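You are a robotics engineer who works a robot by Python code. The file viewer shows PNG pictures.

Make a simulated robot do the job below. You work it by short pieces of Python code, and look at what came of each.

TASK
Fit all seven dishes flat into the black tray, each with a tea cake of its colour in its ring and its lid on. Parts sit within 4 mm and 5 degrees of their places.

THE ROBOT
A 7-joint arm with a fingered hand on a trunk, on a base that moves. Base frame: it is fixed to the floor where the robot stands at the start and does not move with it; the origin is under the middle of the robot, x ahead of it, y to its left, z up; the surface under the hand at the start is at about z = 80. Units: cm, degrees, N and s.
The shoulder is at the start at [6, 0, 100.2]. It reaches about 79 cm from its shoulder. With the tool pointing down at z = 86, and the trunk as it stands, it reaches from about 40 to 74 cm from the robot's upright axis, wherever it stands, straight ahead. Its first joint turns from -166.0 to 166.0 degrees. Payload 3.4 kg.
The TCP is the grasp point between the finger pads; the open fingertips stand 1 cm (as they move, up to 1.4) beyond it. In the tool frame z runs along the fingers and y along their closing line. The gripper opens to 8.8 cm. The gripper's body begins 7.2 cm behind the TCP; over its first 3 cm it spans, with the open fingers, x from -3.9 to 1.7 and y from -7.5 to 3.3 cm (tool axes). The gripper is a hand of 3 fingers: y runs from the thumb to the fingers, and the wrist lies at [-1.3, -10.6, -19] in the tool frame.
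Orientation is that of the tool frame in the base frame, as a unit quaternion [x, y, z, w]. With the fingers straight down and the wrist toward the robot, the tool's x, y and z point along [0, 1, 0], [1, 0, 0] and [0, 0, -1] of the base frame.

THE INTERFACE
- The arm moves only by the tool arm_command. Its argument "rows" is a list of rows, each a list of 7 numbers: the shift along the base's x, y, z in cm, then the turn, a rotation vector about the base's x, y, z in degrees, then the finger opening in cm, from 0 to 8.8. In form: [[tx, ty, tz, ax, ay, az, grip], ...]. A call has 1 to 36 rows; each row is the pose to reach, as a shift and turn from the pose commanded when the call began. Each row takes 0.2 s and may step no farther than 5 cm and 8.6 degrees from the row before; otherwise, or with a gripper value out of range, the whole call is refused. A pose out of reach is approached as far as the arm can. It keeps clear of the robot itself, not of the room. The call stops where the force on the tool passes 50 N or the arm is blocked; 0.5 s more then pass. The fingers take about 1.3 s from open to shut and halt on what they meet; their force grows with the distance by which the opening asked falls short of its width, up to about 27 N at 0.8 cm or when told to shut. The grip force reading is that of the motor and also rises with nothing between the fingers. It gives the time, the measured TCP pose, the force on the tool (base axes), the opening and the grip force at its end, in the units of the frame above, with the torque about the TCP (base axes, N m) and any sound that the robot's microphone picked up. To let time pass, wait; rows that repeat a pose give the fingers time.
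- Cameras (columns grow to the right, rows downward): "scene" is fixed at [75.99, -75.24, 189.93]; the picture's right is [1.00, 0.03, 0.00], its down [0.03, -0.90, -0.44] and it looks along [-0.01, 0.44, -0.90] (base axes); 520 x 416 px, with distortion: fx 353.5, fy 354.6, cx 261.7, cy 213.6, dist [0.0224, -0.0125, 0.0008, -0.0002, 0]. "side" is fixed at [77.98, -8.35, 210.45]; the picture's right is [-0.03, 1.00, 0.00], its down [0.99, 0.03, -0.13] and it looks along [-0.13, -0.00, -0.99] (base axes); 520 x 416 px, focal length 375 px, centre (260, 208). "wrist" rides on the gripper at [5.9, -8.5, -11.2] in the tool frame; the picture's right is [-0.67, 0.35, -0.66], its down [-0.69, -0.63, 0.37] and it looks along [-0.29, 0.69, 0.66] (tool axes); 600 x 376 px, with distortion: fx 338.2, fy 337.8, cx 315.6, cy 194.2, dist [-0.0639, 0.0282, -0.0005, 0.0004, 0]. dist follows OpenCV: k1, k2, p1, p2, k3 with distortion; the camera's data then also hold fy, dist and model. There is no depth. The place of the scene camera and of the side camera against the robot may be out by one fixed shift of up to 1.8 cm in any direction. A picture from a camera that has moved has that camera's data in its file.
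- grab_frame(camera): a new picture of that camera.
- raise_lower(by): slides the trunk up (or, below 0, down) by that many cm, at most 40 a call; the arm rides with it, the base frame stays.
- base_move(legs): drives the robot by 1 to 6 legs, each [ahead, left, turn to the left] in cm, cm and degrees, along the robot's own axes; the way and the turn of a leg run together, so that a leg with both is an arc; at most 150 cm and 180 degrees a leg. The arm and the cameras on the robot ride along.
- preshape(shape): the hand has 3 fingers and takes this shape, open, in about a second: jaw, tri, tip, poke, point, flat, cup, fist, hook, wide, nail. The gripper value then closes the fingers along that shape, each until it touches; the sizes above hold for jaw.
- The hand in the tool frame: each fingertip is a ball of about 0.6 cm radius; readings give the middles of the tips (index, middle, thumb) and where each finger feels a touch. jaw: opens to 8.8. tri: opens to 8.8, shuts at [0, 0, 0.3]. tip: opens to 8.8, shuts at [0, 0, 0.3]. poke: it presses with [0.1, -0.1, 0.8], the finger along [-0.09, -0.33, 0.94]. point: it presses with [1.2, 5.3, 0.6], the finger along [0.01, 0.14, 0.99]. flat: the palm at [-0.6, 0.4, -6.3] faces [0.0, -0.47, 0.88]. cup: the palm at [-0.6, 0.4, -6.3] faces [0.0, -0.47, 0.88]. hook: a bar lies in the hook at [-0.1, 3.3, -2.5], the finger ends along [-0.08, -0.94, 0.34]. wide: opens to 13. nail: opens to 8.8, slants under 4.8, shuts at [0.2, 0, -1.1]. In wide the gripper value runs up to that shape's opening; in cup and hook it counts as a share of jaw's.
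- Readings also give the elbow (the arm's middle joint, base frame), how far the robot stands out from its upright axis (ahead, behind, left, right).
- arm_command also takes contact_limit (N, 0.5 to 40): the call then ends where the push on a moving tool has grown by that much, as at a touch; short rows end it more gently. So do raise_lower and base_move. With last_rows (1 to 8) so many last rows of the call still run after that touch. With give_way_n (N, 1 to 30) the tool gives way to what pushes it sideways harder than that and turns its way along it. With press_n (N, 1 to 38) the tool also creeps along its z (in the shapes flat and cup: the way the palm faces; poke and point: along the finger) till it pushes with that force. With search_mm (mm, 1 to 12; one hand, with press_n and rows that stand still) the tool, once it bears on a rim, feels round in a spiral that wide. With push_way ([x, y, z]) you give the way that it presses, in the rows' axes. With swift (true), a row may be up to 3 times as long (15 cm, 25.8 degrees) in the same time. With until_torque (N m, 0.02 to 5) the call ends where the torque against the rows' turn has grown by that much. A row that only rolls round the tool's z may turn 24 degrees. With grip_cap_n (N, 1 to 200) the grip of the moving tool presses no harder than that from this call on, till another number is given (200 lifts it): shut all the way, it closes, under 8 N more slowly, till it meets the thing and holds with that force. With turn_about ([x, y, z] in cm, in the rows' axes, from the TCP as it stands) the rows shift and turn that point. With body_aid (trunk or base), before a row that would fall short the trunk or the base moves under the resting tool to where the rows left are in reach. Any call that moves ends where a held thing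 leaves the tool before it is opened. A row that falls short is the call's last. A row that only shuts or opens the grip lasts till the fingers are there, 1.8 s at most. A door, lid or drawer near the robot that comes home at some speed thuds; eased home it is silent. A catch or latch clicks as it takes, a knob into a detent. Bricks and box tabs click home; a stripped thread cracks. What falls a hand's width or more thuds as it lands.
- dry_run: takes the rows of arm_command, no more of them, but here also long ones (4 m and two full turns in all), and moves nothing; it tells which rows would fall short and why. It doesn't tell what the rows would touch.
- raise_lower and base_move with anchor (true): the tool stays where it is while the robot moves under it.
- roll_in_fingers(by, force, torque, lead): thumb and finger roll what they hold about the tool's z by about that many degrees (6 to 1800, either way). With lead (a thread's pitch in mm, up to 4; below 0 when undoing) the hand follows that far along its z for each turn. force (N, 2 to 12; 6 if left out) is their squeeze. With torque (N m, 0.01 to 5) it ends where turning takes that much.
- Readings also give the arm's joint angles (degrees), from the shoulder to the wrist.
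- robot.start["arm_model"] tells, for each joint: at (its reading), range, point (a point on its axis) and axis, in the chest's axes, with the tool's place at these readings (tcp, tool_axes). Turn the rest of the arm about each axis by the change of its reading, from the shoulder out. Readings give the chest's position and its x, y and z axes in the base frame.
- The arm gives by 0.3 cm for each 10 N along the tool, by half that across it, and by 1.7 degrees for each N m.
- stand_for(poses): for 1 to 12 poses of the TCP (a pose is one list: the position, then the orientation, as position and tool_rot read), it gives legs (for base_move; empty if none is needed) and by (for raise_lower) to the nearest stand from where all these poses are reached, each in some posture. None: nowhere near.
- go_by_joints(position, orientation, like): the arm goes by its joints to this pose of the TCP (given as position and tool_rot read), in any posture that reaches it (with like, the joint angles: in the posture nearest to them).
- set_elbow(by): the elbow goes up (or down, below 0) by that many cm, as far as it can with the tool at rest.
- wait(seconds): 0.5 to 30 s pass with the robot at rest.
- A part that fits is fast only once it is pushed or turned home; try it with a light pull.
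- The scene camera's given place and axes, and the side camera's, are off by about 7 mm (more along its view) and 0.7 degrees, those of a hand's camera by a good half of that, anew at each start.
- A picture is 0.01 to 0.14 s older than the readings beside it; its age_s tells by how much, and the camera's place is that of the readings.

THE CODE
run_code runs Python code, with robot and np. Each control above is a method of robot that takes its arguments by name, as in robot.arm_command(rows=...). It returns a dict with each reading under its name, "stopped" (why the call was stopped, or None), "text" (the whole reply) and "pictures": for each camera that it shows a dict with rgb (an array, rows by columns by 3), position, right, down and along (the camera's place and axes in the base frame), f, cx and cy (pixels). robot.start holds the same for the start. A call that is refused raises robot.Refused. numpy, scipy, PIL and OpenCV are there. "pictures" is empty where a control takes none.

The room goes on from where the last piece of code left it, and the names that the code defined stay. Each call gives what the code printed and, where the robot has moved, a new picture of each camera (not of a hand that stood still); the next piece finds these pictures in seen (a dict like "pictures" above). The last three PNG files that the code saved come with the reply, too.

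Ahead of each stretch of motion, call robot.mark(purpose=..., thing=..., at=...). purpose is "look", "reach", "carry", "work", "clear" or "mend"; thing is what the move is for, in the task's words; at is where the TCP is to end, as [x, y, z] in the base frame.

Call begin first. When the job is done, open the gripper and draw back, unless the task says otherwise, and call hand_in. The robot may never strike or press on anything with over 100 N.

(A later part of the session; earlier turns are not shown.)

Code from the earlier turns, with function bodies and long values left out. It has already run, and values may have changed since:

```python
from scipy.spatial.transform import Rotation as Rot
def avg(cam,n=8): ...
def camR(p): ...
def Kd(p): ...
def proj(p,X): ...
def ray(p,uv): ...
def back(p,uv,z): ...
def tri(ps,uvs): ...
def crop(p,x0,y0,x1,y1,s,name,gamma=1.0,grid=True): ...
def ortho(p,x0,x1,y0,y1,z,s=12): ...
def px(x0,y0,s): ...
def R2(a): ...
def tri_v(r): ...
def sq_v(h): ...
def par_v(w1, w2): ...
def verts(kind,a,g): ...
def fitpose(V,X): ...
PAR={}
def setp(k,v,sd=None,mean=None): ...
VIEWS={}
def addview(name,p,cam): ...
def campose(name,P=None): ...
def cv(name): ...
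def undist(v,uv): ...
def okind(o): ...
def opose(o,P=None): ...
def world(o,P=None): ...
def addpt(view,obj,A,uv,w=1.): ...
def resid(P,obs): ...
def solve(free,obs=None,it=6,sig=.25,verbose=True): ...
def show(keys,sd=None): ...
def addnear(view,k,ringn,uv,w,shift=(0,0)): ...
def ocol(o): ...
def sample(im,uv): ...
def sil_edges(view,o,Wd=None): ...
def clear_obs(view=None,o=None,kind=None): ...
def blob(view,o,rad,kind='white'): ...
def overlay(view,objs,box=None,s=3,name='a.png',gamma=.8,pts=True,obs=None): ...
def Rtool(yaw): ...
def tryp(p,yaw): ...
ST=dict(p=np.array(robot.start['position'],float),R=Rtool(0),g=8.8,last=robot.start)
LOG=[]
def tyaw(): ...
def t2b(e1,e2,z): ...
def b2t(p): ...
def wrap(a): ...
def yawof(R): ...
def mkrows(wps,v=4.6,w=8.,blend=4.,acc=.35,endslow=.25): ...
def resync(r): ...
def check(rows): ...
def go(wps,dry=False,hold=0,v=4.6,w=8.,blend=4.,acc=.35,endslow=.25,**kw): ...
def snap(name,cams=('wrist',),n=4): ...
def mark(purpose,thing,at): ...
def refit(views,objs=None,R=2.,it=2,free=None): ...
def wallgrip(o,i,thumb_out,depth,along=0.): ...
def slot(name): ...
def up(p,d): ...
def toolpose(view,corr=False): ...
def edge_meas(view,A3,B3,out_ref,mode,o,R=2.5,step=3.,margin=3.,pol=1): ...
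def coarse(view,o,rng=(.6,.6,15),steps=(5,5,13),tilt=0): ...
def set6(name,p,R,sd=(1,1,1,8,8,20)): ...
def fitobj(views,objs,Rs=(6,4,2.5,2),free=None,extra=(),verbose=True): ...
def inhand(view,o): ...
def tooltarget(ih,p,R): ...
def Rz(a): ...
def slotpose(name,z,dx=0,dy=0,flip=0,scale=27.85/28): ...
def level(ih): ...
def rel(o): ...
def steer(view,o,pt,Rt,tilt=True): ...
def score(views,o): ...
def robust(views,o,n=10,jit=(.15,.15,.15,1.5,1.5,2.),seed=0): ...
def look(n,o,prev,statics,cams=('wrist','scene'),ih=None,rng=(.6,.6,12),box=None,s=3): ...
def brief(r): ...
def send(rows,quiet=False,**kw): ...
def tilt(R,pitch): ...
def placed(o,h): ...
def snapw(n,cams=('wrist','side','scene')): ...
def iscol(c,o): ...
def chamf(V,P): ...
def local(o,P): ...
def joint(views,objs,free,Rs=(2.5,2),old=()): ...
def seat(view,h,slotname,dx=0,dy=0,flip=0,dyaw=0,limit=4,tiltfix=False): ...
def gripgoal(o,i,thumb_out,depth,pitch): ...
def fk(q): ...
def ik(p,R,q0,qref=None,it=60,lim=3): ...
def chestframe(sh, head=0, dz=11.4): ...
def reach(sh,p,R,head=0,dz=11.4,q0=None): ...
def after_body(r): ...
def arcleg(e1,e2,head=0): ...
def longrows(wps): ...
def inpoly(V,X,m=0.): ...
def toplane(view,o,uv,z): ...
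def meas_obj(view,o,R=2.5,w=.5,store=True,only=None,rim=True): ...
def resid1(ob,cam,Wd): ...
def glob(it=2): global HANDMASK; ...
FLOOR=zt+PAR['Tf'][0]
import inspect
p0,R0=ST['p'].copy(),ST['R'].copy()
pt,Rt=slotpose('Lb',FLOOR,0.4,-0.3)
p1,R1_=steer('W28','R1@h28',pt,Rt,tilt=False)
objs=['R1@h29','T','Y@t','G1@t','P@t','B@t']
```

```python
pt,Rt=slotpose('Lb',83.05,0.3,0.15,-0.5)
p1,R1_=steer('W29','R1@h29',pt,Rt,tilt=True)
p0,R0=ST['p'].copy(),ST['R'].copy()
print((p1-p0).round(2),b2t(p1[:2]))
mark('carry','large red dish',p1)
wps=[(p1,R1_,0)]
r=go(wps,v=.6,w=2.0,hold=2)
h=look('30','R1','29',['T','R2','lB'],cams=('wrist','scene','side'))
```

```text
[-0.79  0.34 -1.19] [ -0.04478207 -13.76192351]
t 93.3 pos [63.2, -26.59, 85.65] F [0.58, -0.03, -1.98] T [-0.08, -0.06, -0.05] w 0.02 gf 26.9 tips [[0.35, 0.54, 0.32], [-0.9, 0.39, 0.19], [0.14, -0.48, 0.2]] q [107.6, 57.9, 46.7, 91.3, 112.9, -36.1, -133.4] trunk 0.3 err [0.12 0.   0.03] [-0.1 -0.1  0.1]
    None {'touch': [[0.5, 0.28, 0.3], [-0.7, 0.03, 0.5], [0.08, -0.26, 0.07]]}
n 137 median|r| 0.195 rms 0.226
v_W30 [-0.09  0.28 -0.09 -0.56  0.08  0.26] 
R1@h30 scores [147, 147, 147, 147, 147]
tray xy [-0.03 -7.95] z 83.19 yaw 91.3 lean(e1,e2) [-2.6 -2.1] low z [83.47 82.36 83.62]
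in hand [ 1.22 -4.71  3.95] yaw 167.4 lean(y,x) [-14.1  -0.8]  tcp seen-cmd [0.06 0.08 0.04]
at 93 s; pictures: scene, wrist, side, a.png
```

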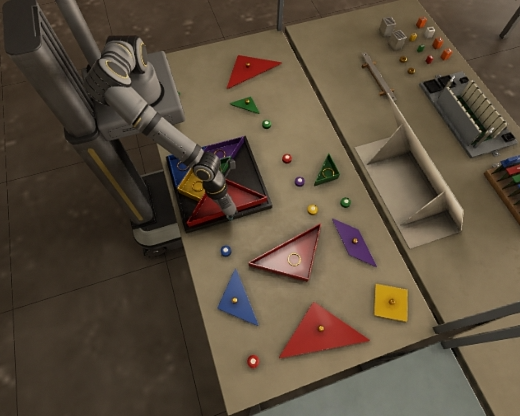

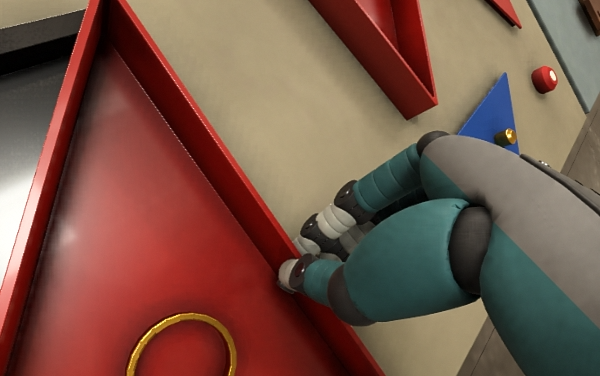

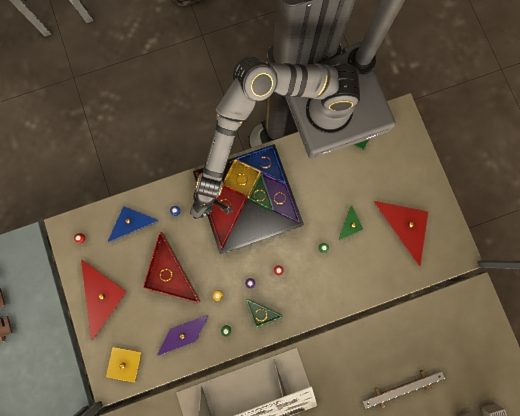

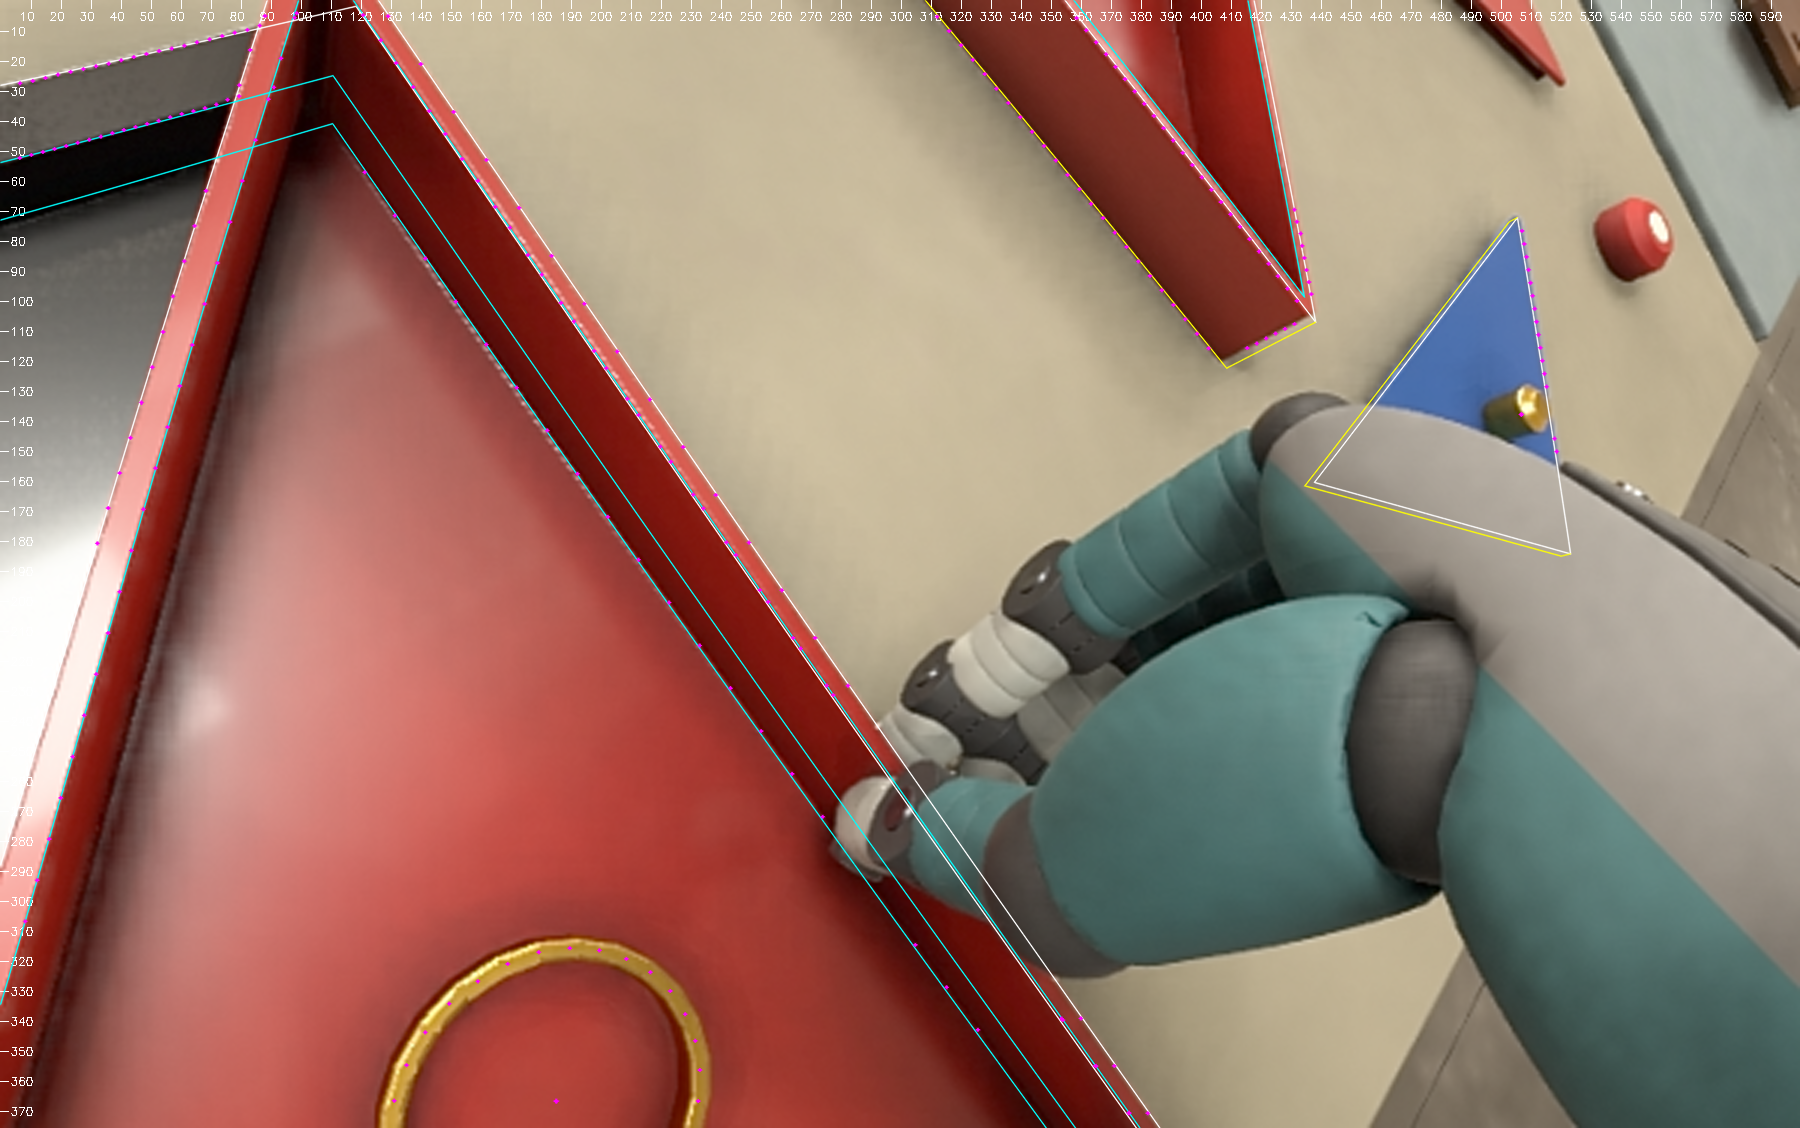

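```python
objs=['R1@h30','T','Y@t','G1@t','P@t','B@t']
overlay('C30',objs,(150,130,290,250),8,'a.png',.7)
overlay('S30',objs,(180,135,310,265),8,'b.png',.7)
crop(VIEWS['C30'],170,190,290,245,10,'c.png',.6)
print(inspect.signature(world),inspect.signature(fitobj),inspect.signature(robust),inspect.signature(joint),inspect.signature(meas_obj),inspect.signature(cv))
```

```text
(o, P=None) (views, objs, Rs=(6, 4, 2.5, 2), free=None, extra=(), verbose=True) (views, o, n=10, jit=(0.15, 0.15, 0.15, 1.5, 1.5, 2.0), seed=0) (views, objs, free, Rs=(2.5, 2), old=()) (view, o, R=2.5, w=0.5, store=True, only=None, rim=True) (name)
at 93 s; pictures: a.png, b.png, c.png
```

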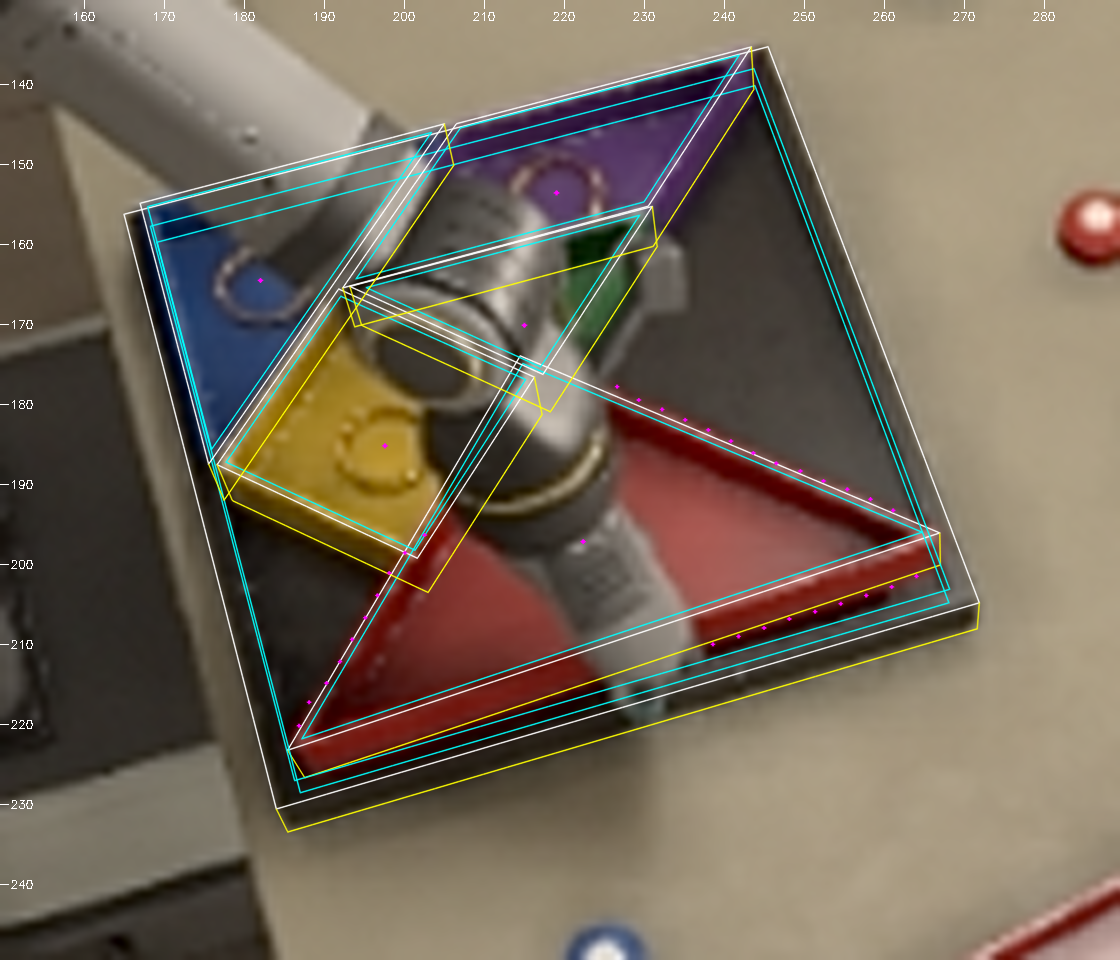

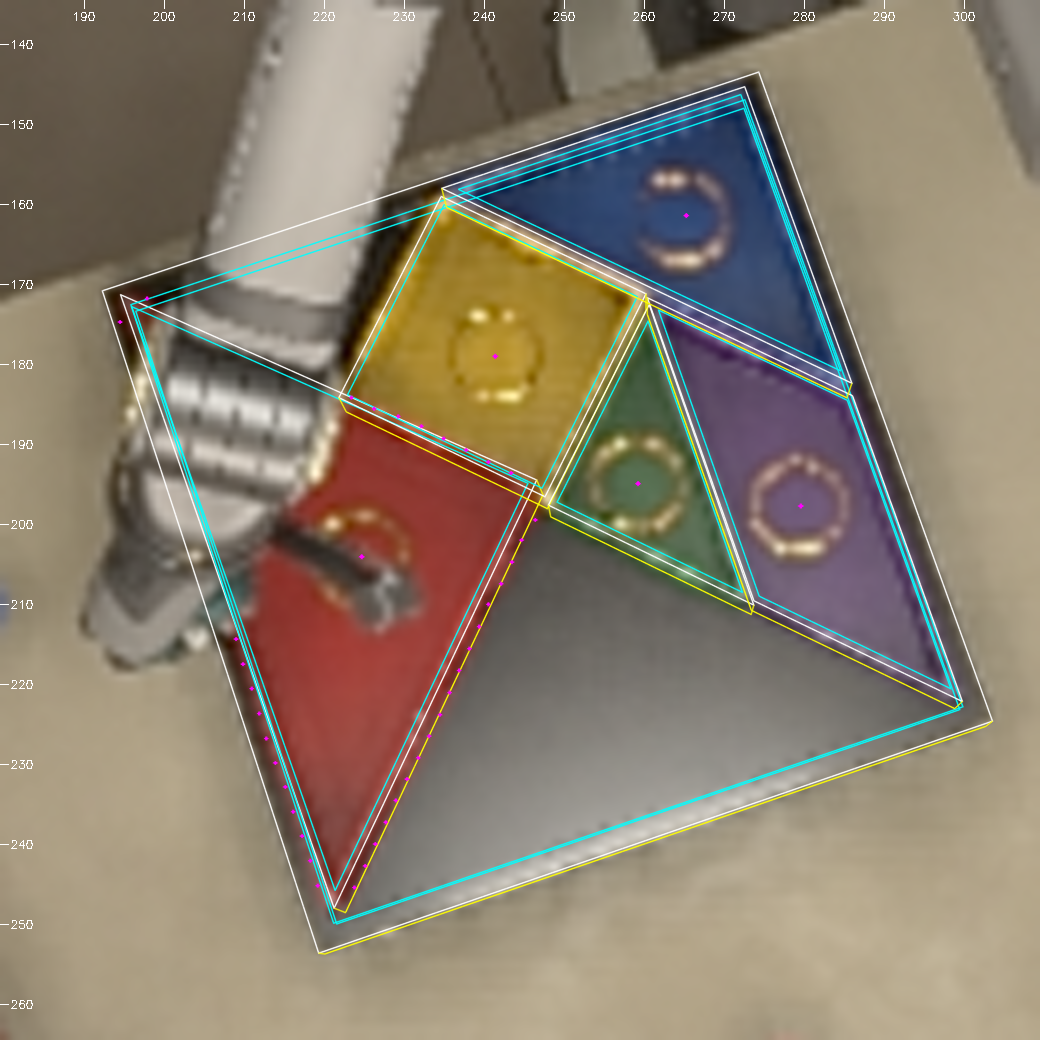

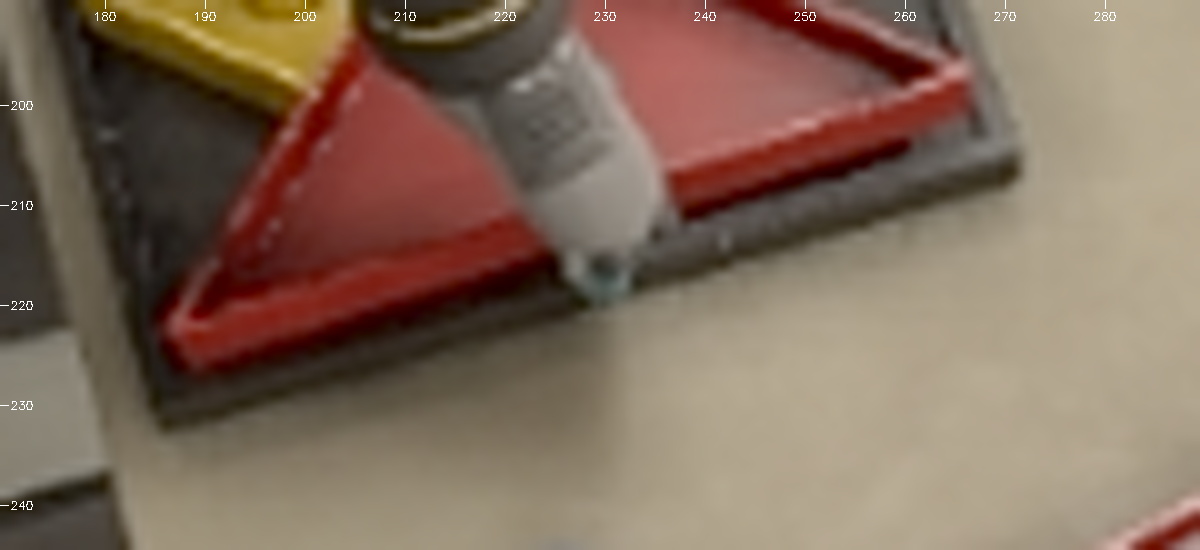

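```python
pt,Rt=slotpose('Lb',FLOOR,0.18,0.15,0)
pa,Ra=steer('W30','R1@h30',pt,Rt,tilt=False)
pb,Rb=steer('W30','R1@h30',pt,Rt,tilt=True)
p0=ST['p'].copy()
print((pa-p0).round(2),(pb-p0).round(2))
mark('carry','large red dish',pb)
r=go([(np.r_[pa[:2],p0[2]-.15],Ra,0,.1),(up(pb,-.35),Rb,0)],v=.4,w=1.2,contact_limit=4)
h=look('31','R1','30',['T','R2','lB'],cams=('wrist','scene','side'),rng=(.4,.4,4))
overlay('C31',[h,'T','Y@t'],(150,130,290,250),8,'b.png',.7)
```

```text
[ 0.1  -0.02 -1.89] [ 0.18  0.1  -1.69]
t 95.7 pos [63.25, -26.55, 84.01] F [1.1, -0.3, 0.5] T [-0.06, -0.04, -0.07] w 0.02 gf 27.4 tips [[0.4, 0.41, 0.39], [-0.9, 0.39, 0.19], [0.09, -0.52, 0.17]] q [103.4, 57.8, 42.0, 91.8, 108.0, -34.1, -125.6] trunk 0.1 err [ 0.01 -0.03 -0.  ] [ 0.3 -0.4 -0.2]
    stopped in row 9: the force on the tool changed by as much as was asked; the commanded pose now lies on the row's line, as far along as the tool got {'touch': [[0.45, 0.18, 0.34], [-0.73, 0.04, 0.56], [-0.02, -0.29, 0.16]]}
n 114 median|r| 0.143 rms 0.161
v_W31 [-0.04  0.03 -0.01 -0.52 -0.03  0.19] 
R1@h31 scores [137, 137, 102, 102, 84]
tray xy [-0.03 -8.12] z 81.41 yaw 91.2 lean(e1,e2) [-0.1 -1.5] low z [81.62 81.21 81.29]
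in hand [ 0.98 -4.88  3.8 ] yaw 169.0 lean(y,x) [-12.9  -0.7]  tcp seen-cmd [ 0.14 -0.07 -0.14]
at 96 s; pictures: scene, wrist, side, a.png, b.png
```

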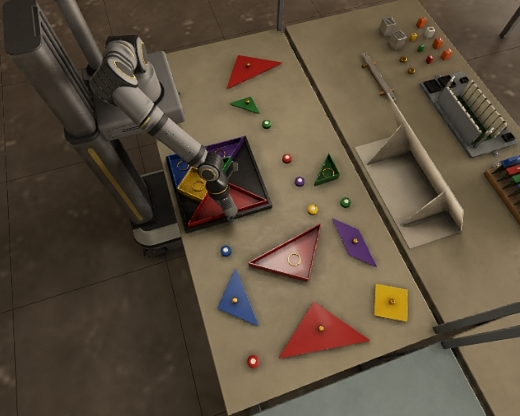

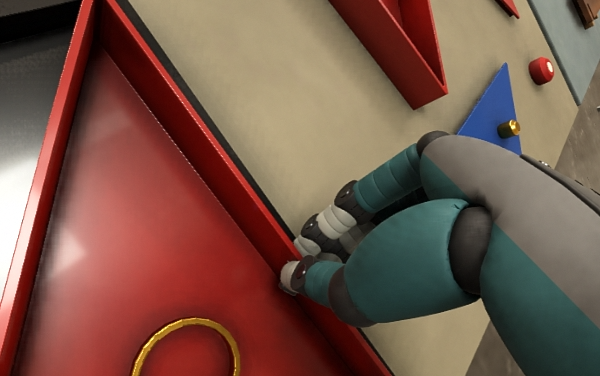

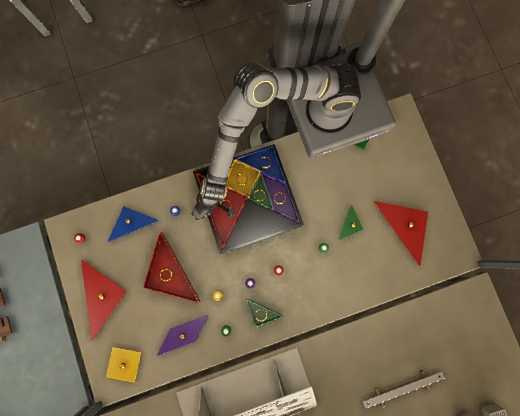

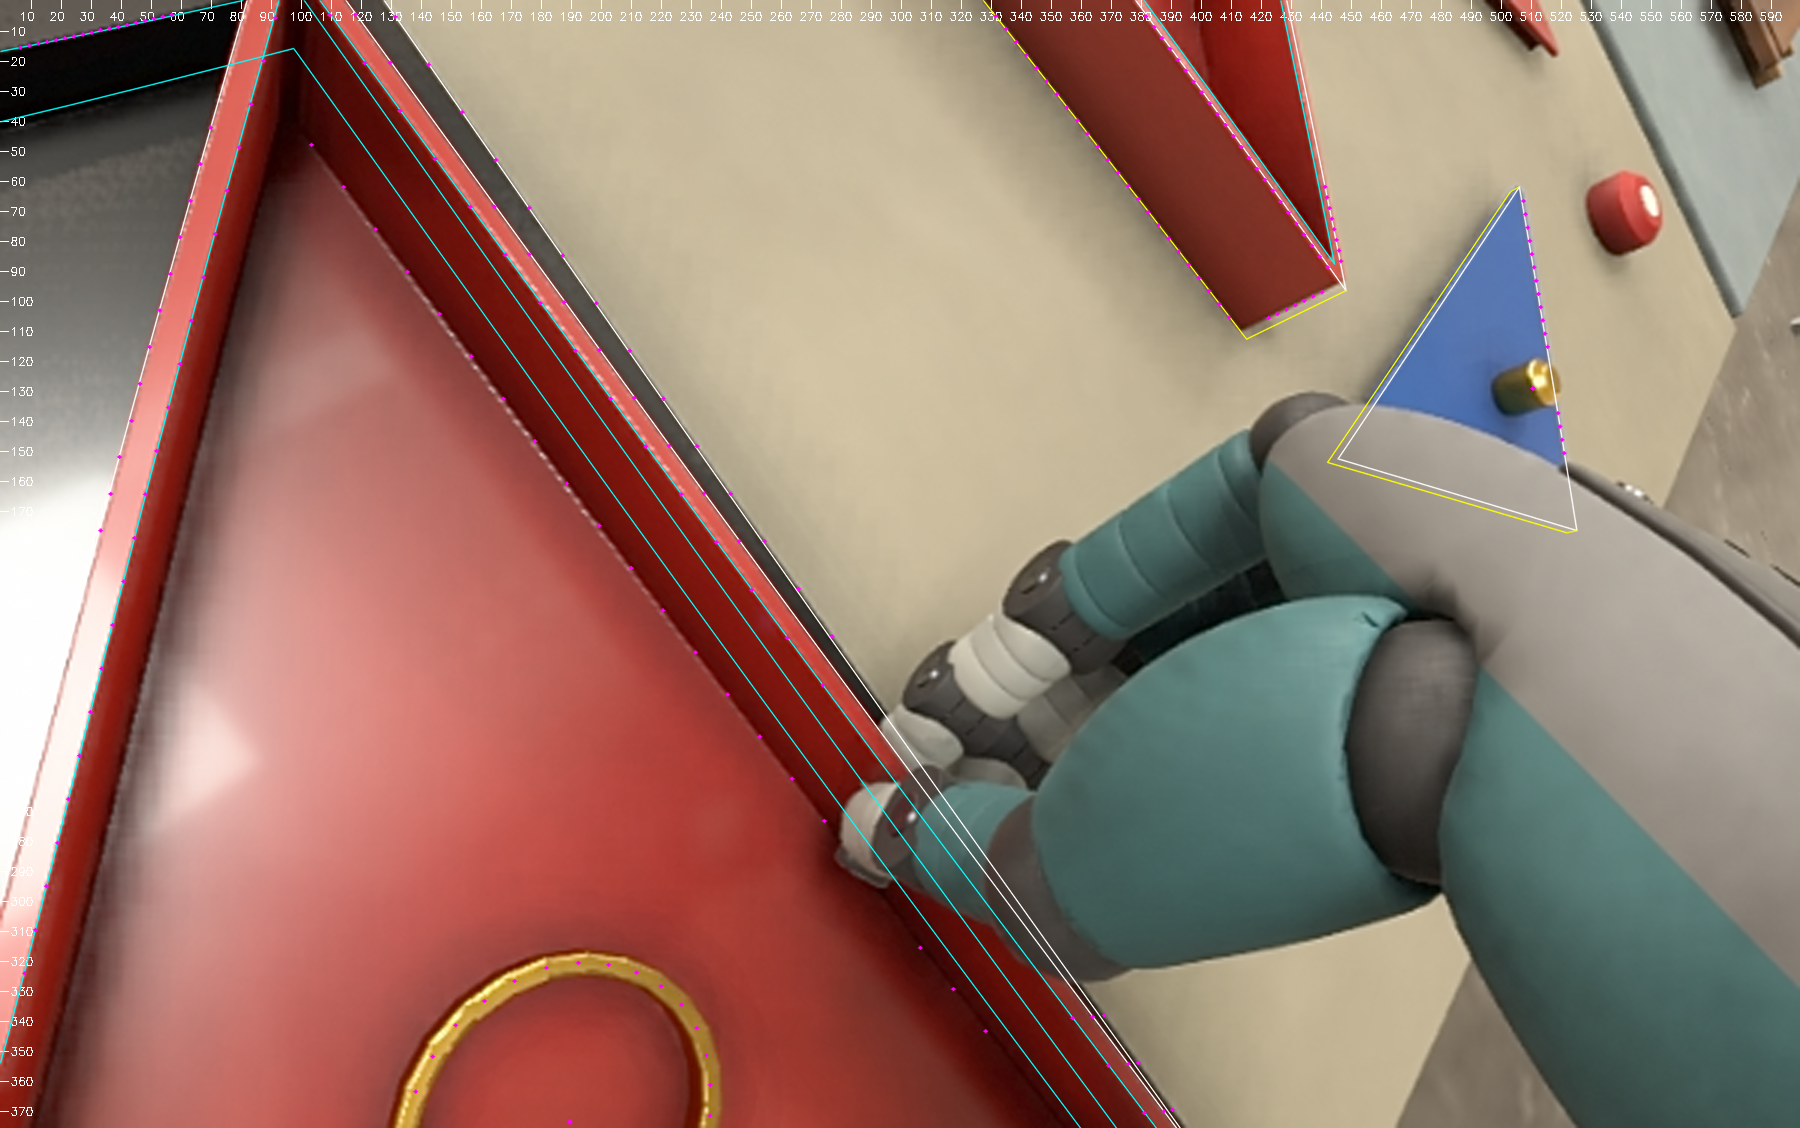

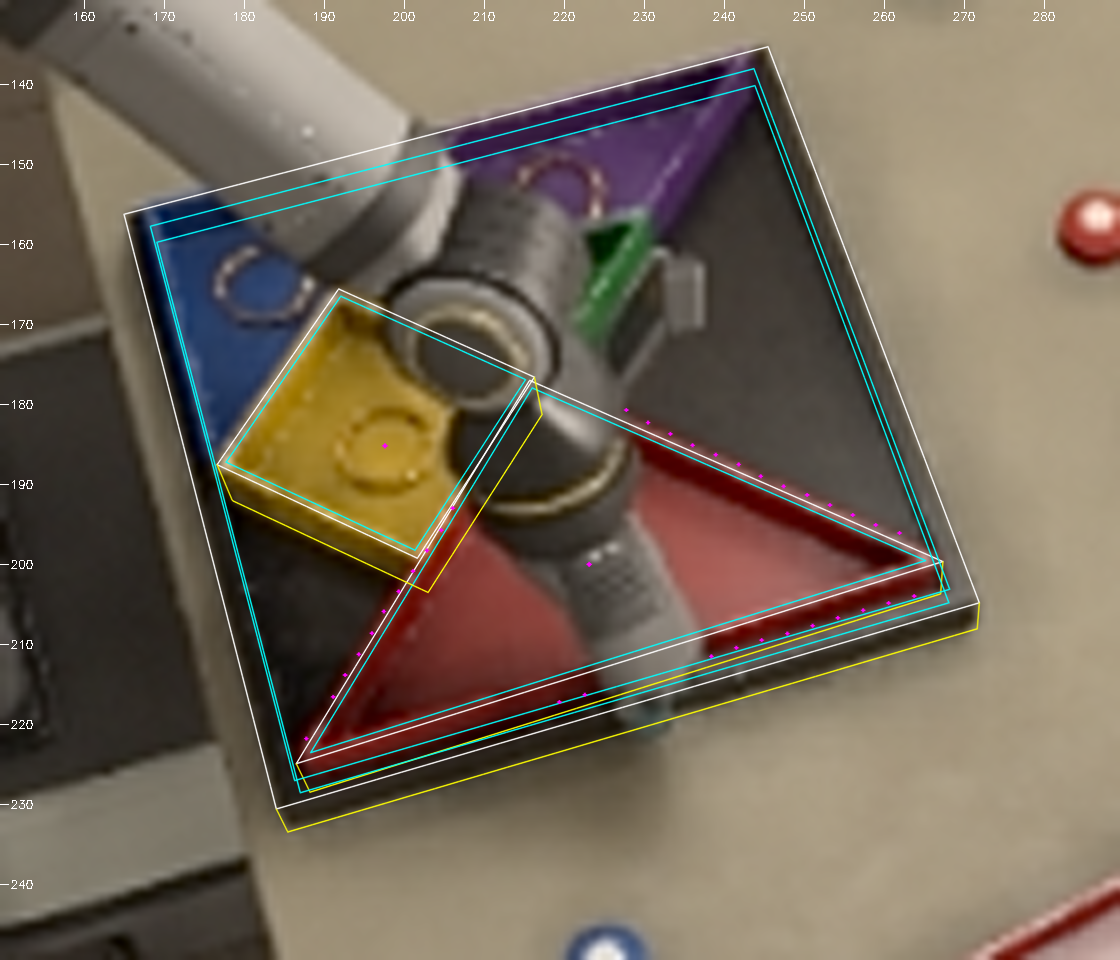

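```python
pg,Rg=gripgoal('G2',1,True,.85,8)
print(pg,b2t(pg[:2]),yawof(Rg)-tyaw())
p0,R0=ST['p'].copy(),ST['R'].copy()
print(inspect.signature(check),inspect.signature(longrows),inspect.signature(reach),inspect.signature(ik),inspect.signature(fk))
rows=go([(up(p0,5),R0,1.0,3),(up(pg,7),Rg,2.4,3),(up(pg,3.5),Rg,2.4)],dry=True)
print(type(rows))
```

```text
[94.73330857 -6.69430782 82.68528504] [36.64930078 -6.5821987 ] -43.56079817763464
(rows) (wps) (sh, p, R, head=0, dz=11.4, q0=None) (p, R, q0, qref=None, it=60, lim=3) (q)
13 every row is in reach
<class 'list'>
at 96 s; pictures: scene, wrist, side
```

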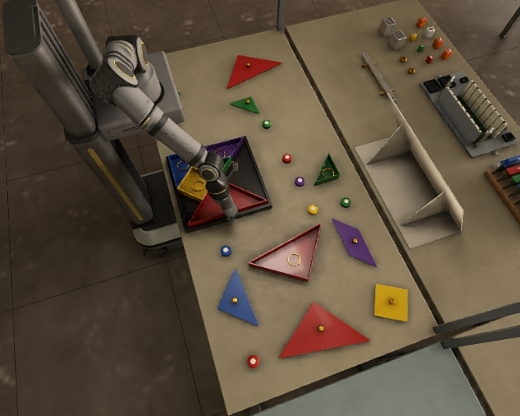

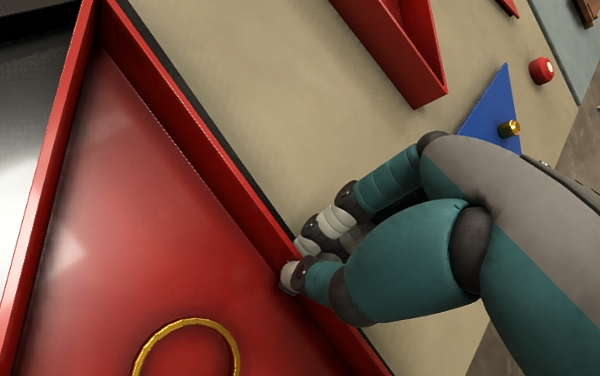

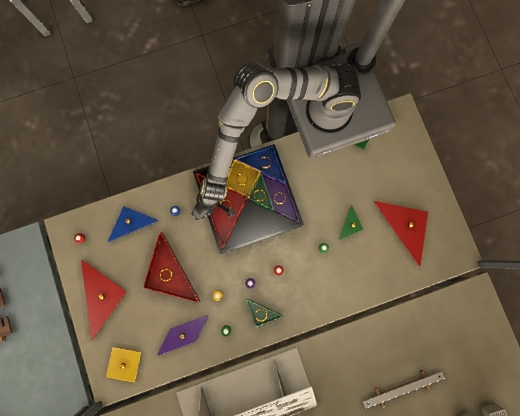

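```python
def gp_at(o,slotname,pgrip,Rgrip,dx=0,dy=0,flip=0,z=None):
    p,R=opose(o); ih=(Rgrip.T@(p-pgrip),Rgrip.T@R)
    pt,Rt=slotpose(slotname,FLOOR if z is None else z,dx,dy,flip)
    return tooltarget(ih,pt,Rt)
ps,Rs_=gp_at('G2','Se',pg,Rg)
print(b2t(ps[:2]),ps[2],yawof(Rs_)-tyaw())
W=[(up(p0,5),R0,1.0),(up(pg,7),Rg,2.4),(pg,Rg,2.4),(up(pg,6),Rg,0),(up(ps,6),Rz(5)@Rs_,0),(ps,Rz(5)@Rs_,0)]
rows=longrows(W); print(np.round(rows,1))
r=robot.dry_run(rows=rows); print(r['text'])
```

```text
[-13.69949416  -6.9625    ] 83.90528503777591 0.0
[[  0.    0.    5.    0.    0.    0.    1. ]
 [ 31.5  19.8   5.7 -14.  -18.2  34.1   2.4]
 [ 31.5  19.8  -1.3 -14.  -18.2  34.1   2.4]
 [ 31.5  19.8   4.7 -14.  -18.2  34.1   0. ]
 [-15.3   1.4   5.9  -5.7 -24.1  82.    0. ]
 [-15.3   1.4  -0.1  -5.7 -24.1  82.    0. ]]
would fall short: row 5, 6 (row 5: joint 7 at its end (1 is at the shoulder); short by 27.8 cm and 27.0 degrees; another posture of the arm reaches the last pose; with body_aid the robot looks for a place from which the rows are in reach)
fingertips at the last pose, as now bent (base frame): [[48.1, -24.6, 83.6], [48.6, -25.8, 83.7], [47.4, -25.3, 83.5]]
at 96 s; pictures: scene, wrist, side
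```

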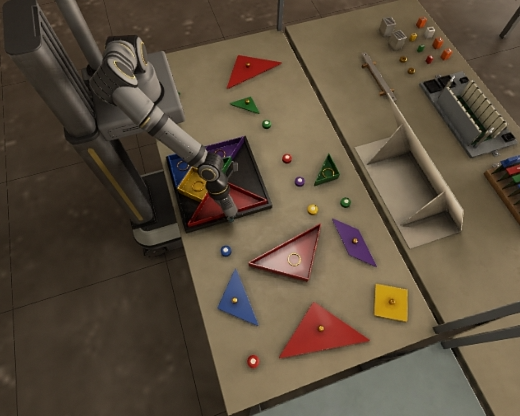

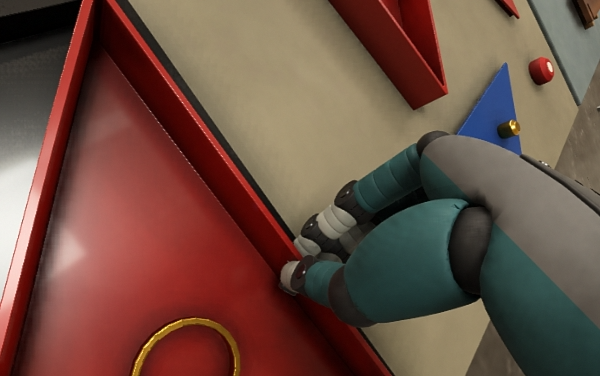

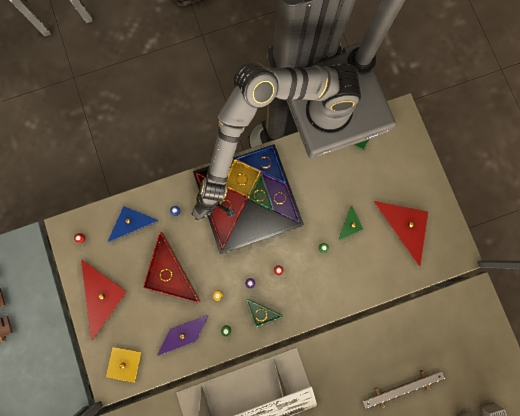

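```python
q=np.array([37,72,-5,56,-1,7,7.])
out=ik(up(pg,9),Rg,q); print(out)
def sweep(W,q,n=6):
    P,R=W[0][:2]
    for w in W[1:]:
        rv=Rot.from_matrix(w[1]@R.T).as_rotvec()
        for t in np.linspace(0,1,n+1)[1:]:
            o=ik(P+(w[0]-P)*t,Rot.from_rotvec(rv*t).as_matrix()@R,q); q=o[0]
        print(np.round(q),[np.round(x,2) for x in o[1:]])
        P,R=w[:2]
    return q
sweep([(up(pg,9),Rg),(pg,Rg),(up(pg,6),Rg),(up(ps,6),Rz(5)@Rs_),(ps,Rz(5)@Rs_)],out[0])
print([ (j['range']) for j in robot.start['arm_model']['joints']] if 'joints' in robot.start['arm_model'] else robot.start['arm_model'])
```

```text
(array([  6.48268704,  25.73027043, -18.39410306,  25.        ,
        10.54639577,  77.81411609,   5.44668955]), np.float64(73.64622769626827))
[ 17.  29. -77.  31. 141. 112.  63.] [np.float64(73.46)]
[ 21.  30. -76.  31. 152. 112.  78.] [np.float64(78.84)]
[ 67.  24. -60.  31. 152. 112.  36.] [np.float64(56.94)]
[ 66.  24. -63.  31. 152. 112.  26.] [np.float64(51.49)]
{'at': [17.75, -12.51, -9.28, 98.45, 16.11, 61.26, -31.05], 'range': [[-164.0, 164.0], [-84.0, 118.0], [-147.0, 147.0], [2.0, 147.0], [-164.0, 164.0], [-115.0, 115.0], [-172.0, 172.0]], 'point': [[6.05, -0.03, -15.32], [6.06, -0.04, 0.03], [4.45, 0.48, 7.66], [3.68, 0.14, 26.18], [12.26, -4.36, 30.27], [31.04, -13.91, 31.69], [35.25, -13.91, 26.1]], 'axis': [[-0.0006, 0.0004, -1.0], [0.3048, 0.9524, 0.0002], [-0.2058, 0.0657, 0.9764], [0.4508, 0.8919, 0.035], [0.8894, -0.4522, 0.0674], [0.4121, 0.8567, 0.3103], [0.6013, 0.0002, -0.799]], 'slides': [False, False, False, False, False, False, False], 'tcp': [41.62, -12.64, 12.71], 'tool_axes': [[0.0, 1.0, 0.0003], [1.0, 0.0, -0.0007], [-0.0007, 0.0003, -1.0]]}
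at 96 s; pictures: none, as the robot has not moved
```

```python
L=ST['last']; qn=np.array(L['joint angles'])
o=fk(qn); print([np.round(x,2) if not isinstance(x,list) else '...' for x in o][:2], len(o))
CA=np.array(L['chest axes']).T; CP=np.array(L['chest position'])
print(CA.T@(np.array(L['position'])-CP))
```

```text
[array([ 21.97, -47.26, -27.61]), array([[ 0.98,  0.19, -0.06],
       [ 0.2 , -0.95,  0.25],
       [-0.01, -0.25, -0.97]])] 3
[ 21.815591 -47.300675 -27.459823]
at 96 s; pictures: none, as the robot has not moved
```

```python
def chest():
    L=ST['last']; return np.array(L['chest position']),np.array(L['chest axes']).T
def ikb(p,R,q,ch=None):
    CP,CA=ch or chest(); return ik(CA.T@(p-CP),CA.T@R,np.array(q,float))
def sweep(W,q,n=6,ch=None):
    P,R=W[0][:2]; o=ikb(P,R,q,ch); q=o[0]; print(np.round(q),round(o[1],2))
    for w in W[1:]:
        rv=Rot.from_matrix(w[1]@R.T).as_rotvec()
        for t in np.linspace(0,1,n+1)[1:]:
            o=ikb(P+(w[0]-P)*t,Rot.from_rotvec(rv*t).as_matrix()@R,q,ch); q=o[0]
        print(np.round(q),round(o[1],2))
        P,R=w[:2]
    return q
sweep([(up(pg,9),Rg),(pg,Rg),(up(pg,6),Rg),(up(ps,6),Rz(5)@Rs_),(ps,Rz(5)@Rs_)],[37,72,-5,56,-1,7,7.])
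```

```text
[33. 60. -8. 60. -1. 15. 10.] 0.0
[33. 73. -9. 54. -0.  9. 12.] 0.0
[33. 64. -8. 59. -0. 13. 11.] 0.0
[153.  77.  72.  94. -29.  62. -88.] 0.0
[150.  83.  66.  90. -32.  58. -92.] 0.0
at 96 s; pictures: none, as the robot has not moved
```

```python
p0,R0=ST['p'].copy(),ST['R'].copy()
e1=t2b(1,0,0)-t2b(0,0,0); e2=t2b(0,1,0)-t2b(0,0,0); print(e1,e2)
pa=p0-.12*e2+[0,0,-.05]; Ra=Rz(-3)@R0
mark('carry','large red dish',pa)
r=go([(pa,Ra,0)],v=.4,w=1.5)
mark('clear','large red dish',up(pa,7))
r=send([[0,0,0,0,0,0,1.1]])
r=go([(up(pa,2.2),Ra,1.1,.5),(up(pa,7)+2*e1,Ra,2.4)],v=3)
snapw('32'); placed('R1','R1@h31')
fitobj(['S32','C32','W32'],['R1@t','T'],(4,3,2),free=['R1@t','v_W32']); print(rel('R1@t'),PAR['v_W32'].round(2))
overlay('W32',['R1@t','T'],None,3,'a.png',.7)
overlay('C32',['R1@t','T','Y@t','G1@t'],(150,130,290,250),8,'b.png',.7)
```

```text
[0.93309151 0.35963903 0.        ] [-0.35963903  0.93309151  0.        ]
t 96.8 pos [63.29, -26.56, 83.97] F [-0.2, 0.4, 2.7] T [-0.09, -0.02, -0.07] w 0.02 gf 26.4 tips [[0.4, 0.41, 0.39], [-1.03, 0.39, 0.17], [0.0, -0.54, 0.21]] q [102.1, 57.4, 41.0, 91.7, 107.4, -34.6, -122.0] trunk 0.1 err [0.01 0.07 0.01] [-0.1 -0.1  0.4]
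    None {'touch': [[0.46, 0.12, 0.28], [-0.79, 0.1, 0.34], [0.0, -0.33, 0.19]]}
t 98.6 pos [63.28, -26.56, 83.97] F [0.25, 0.04, -0.03] T [0.02, -0.02, 0.02] w 0.9 gf 0.0 tips [[0.48, 1.14, 0.4], [-1.05, 1.07, 0.3], [0.05, -1.21, 0.38]] q [102.2, 57.4, 41.1, 91.7, 107.6, -34.7, -122.2] trunk 0.1 err [0.   0.07 0.01] [ 0.1 -0.2  0.5]
t 100.2 pos [65.15, -25.88, 90.91] F [-0.3, 0.0, 0.0] T [0.02, -0.01, 0.01] w 2.12 gf 0.0 tips [[0.5, 1.77, 0.37], [-0.92, 1.75, 0.28], [0.01, -1.77, 0.29]] q [103.8, 51.1, 48.4, 90.6, 115.7, -43.1, -127.6] trunk 0.1 err [ 0.01  0.03 -0.05] [ 0.1 -0.3 -0. ]
n 391 median|r| 0.07 rms 0.218
('tray xy', array([ 0.07, -8.12]), 'z', np.float64(81.3), 'yaw', np.float64(90.4), 'lean(e1,e2)', array([0., 0.]), 'low z', array([81.3, 81.3, 81.3])) [-0.08  0.01 -0.04 -0.02  0.   -0.06]
at 100 s; pictures: scene, wrist, side, a.png, b.png
```

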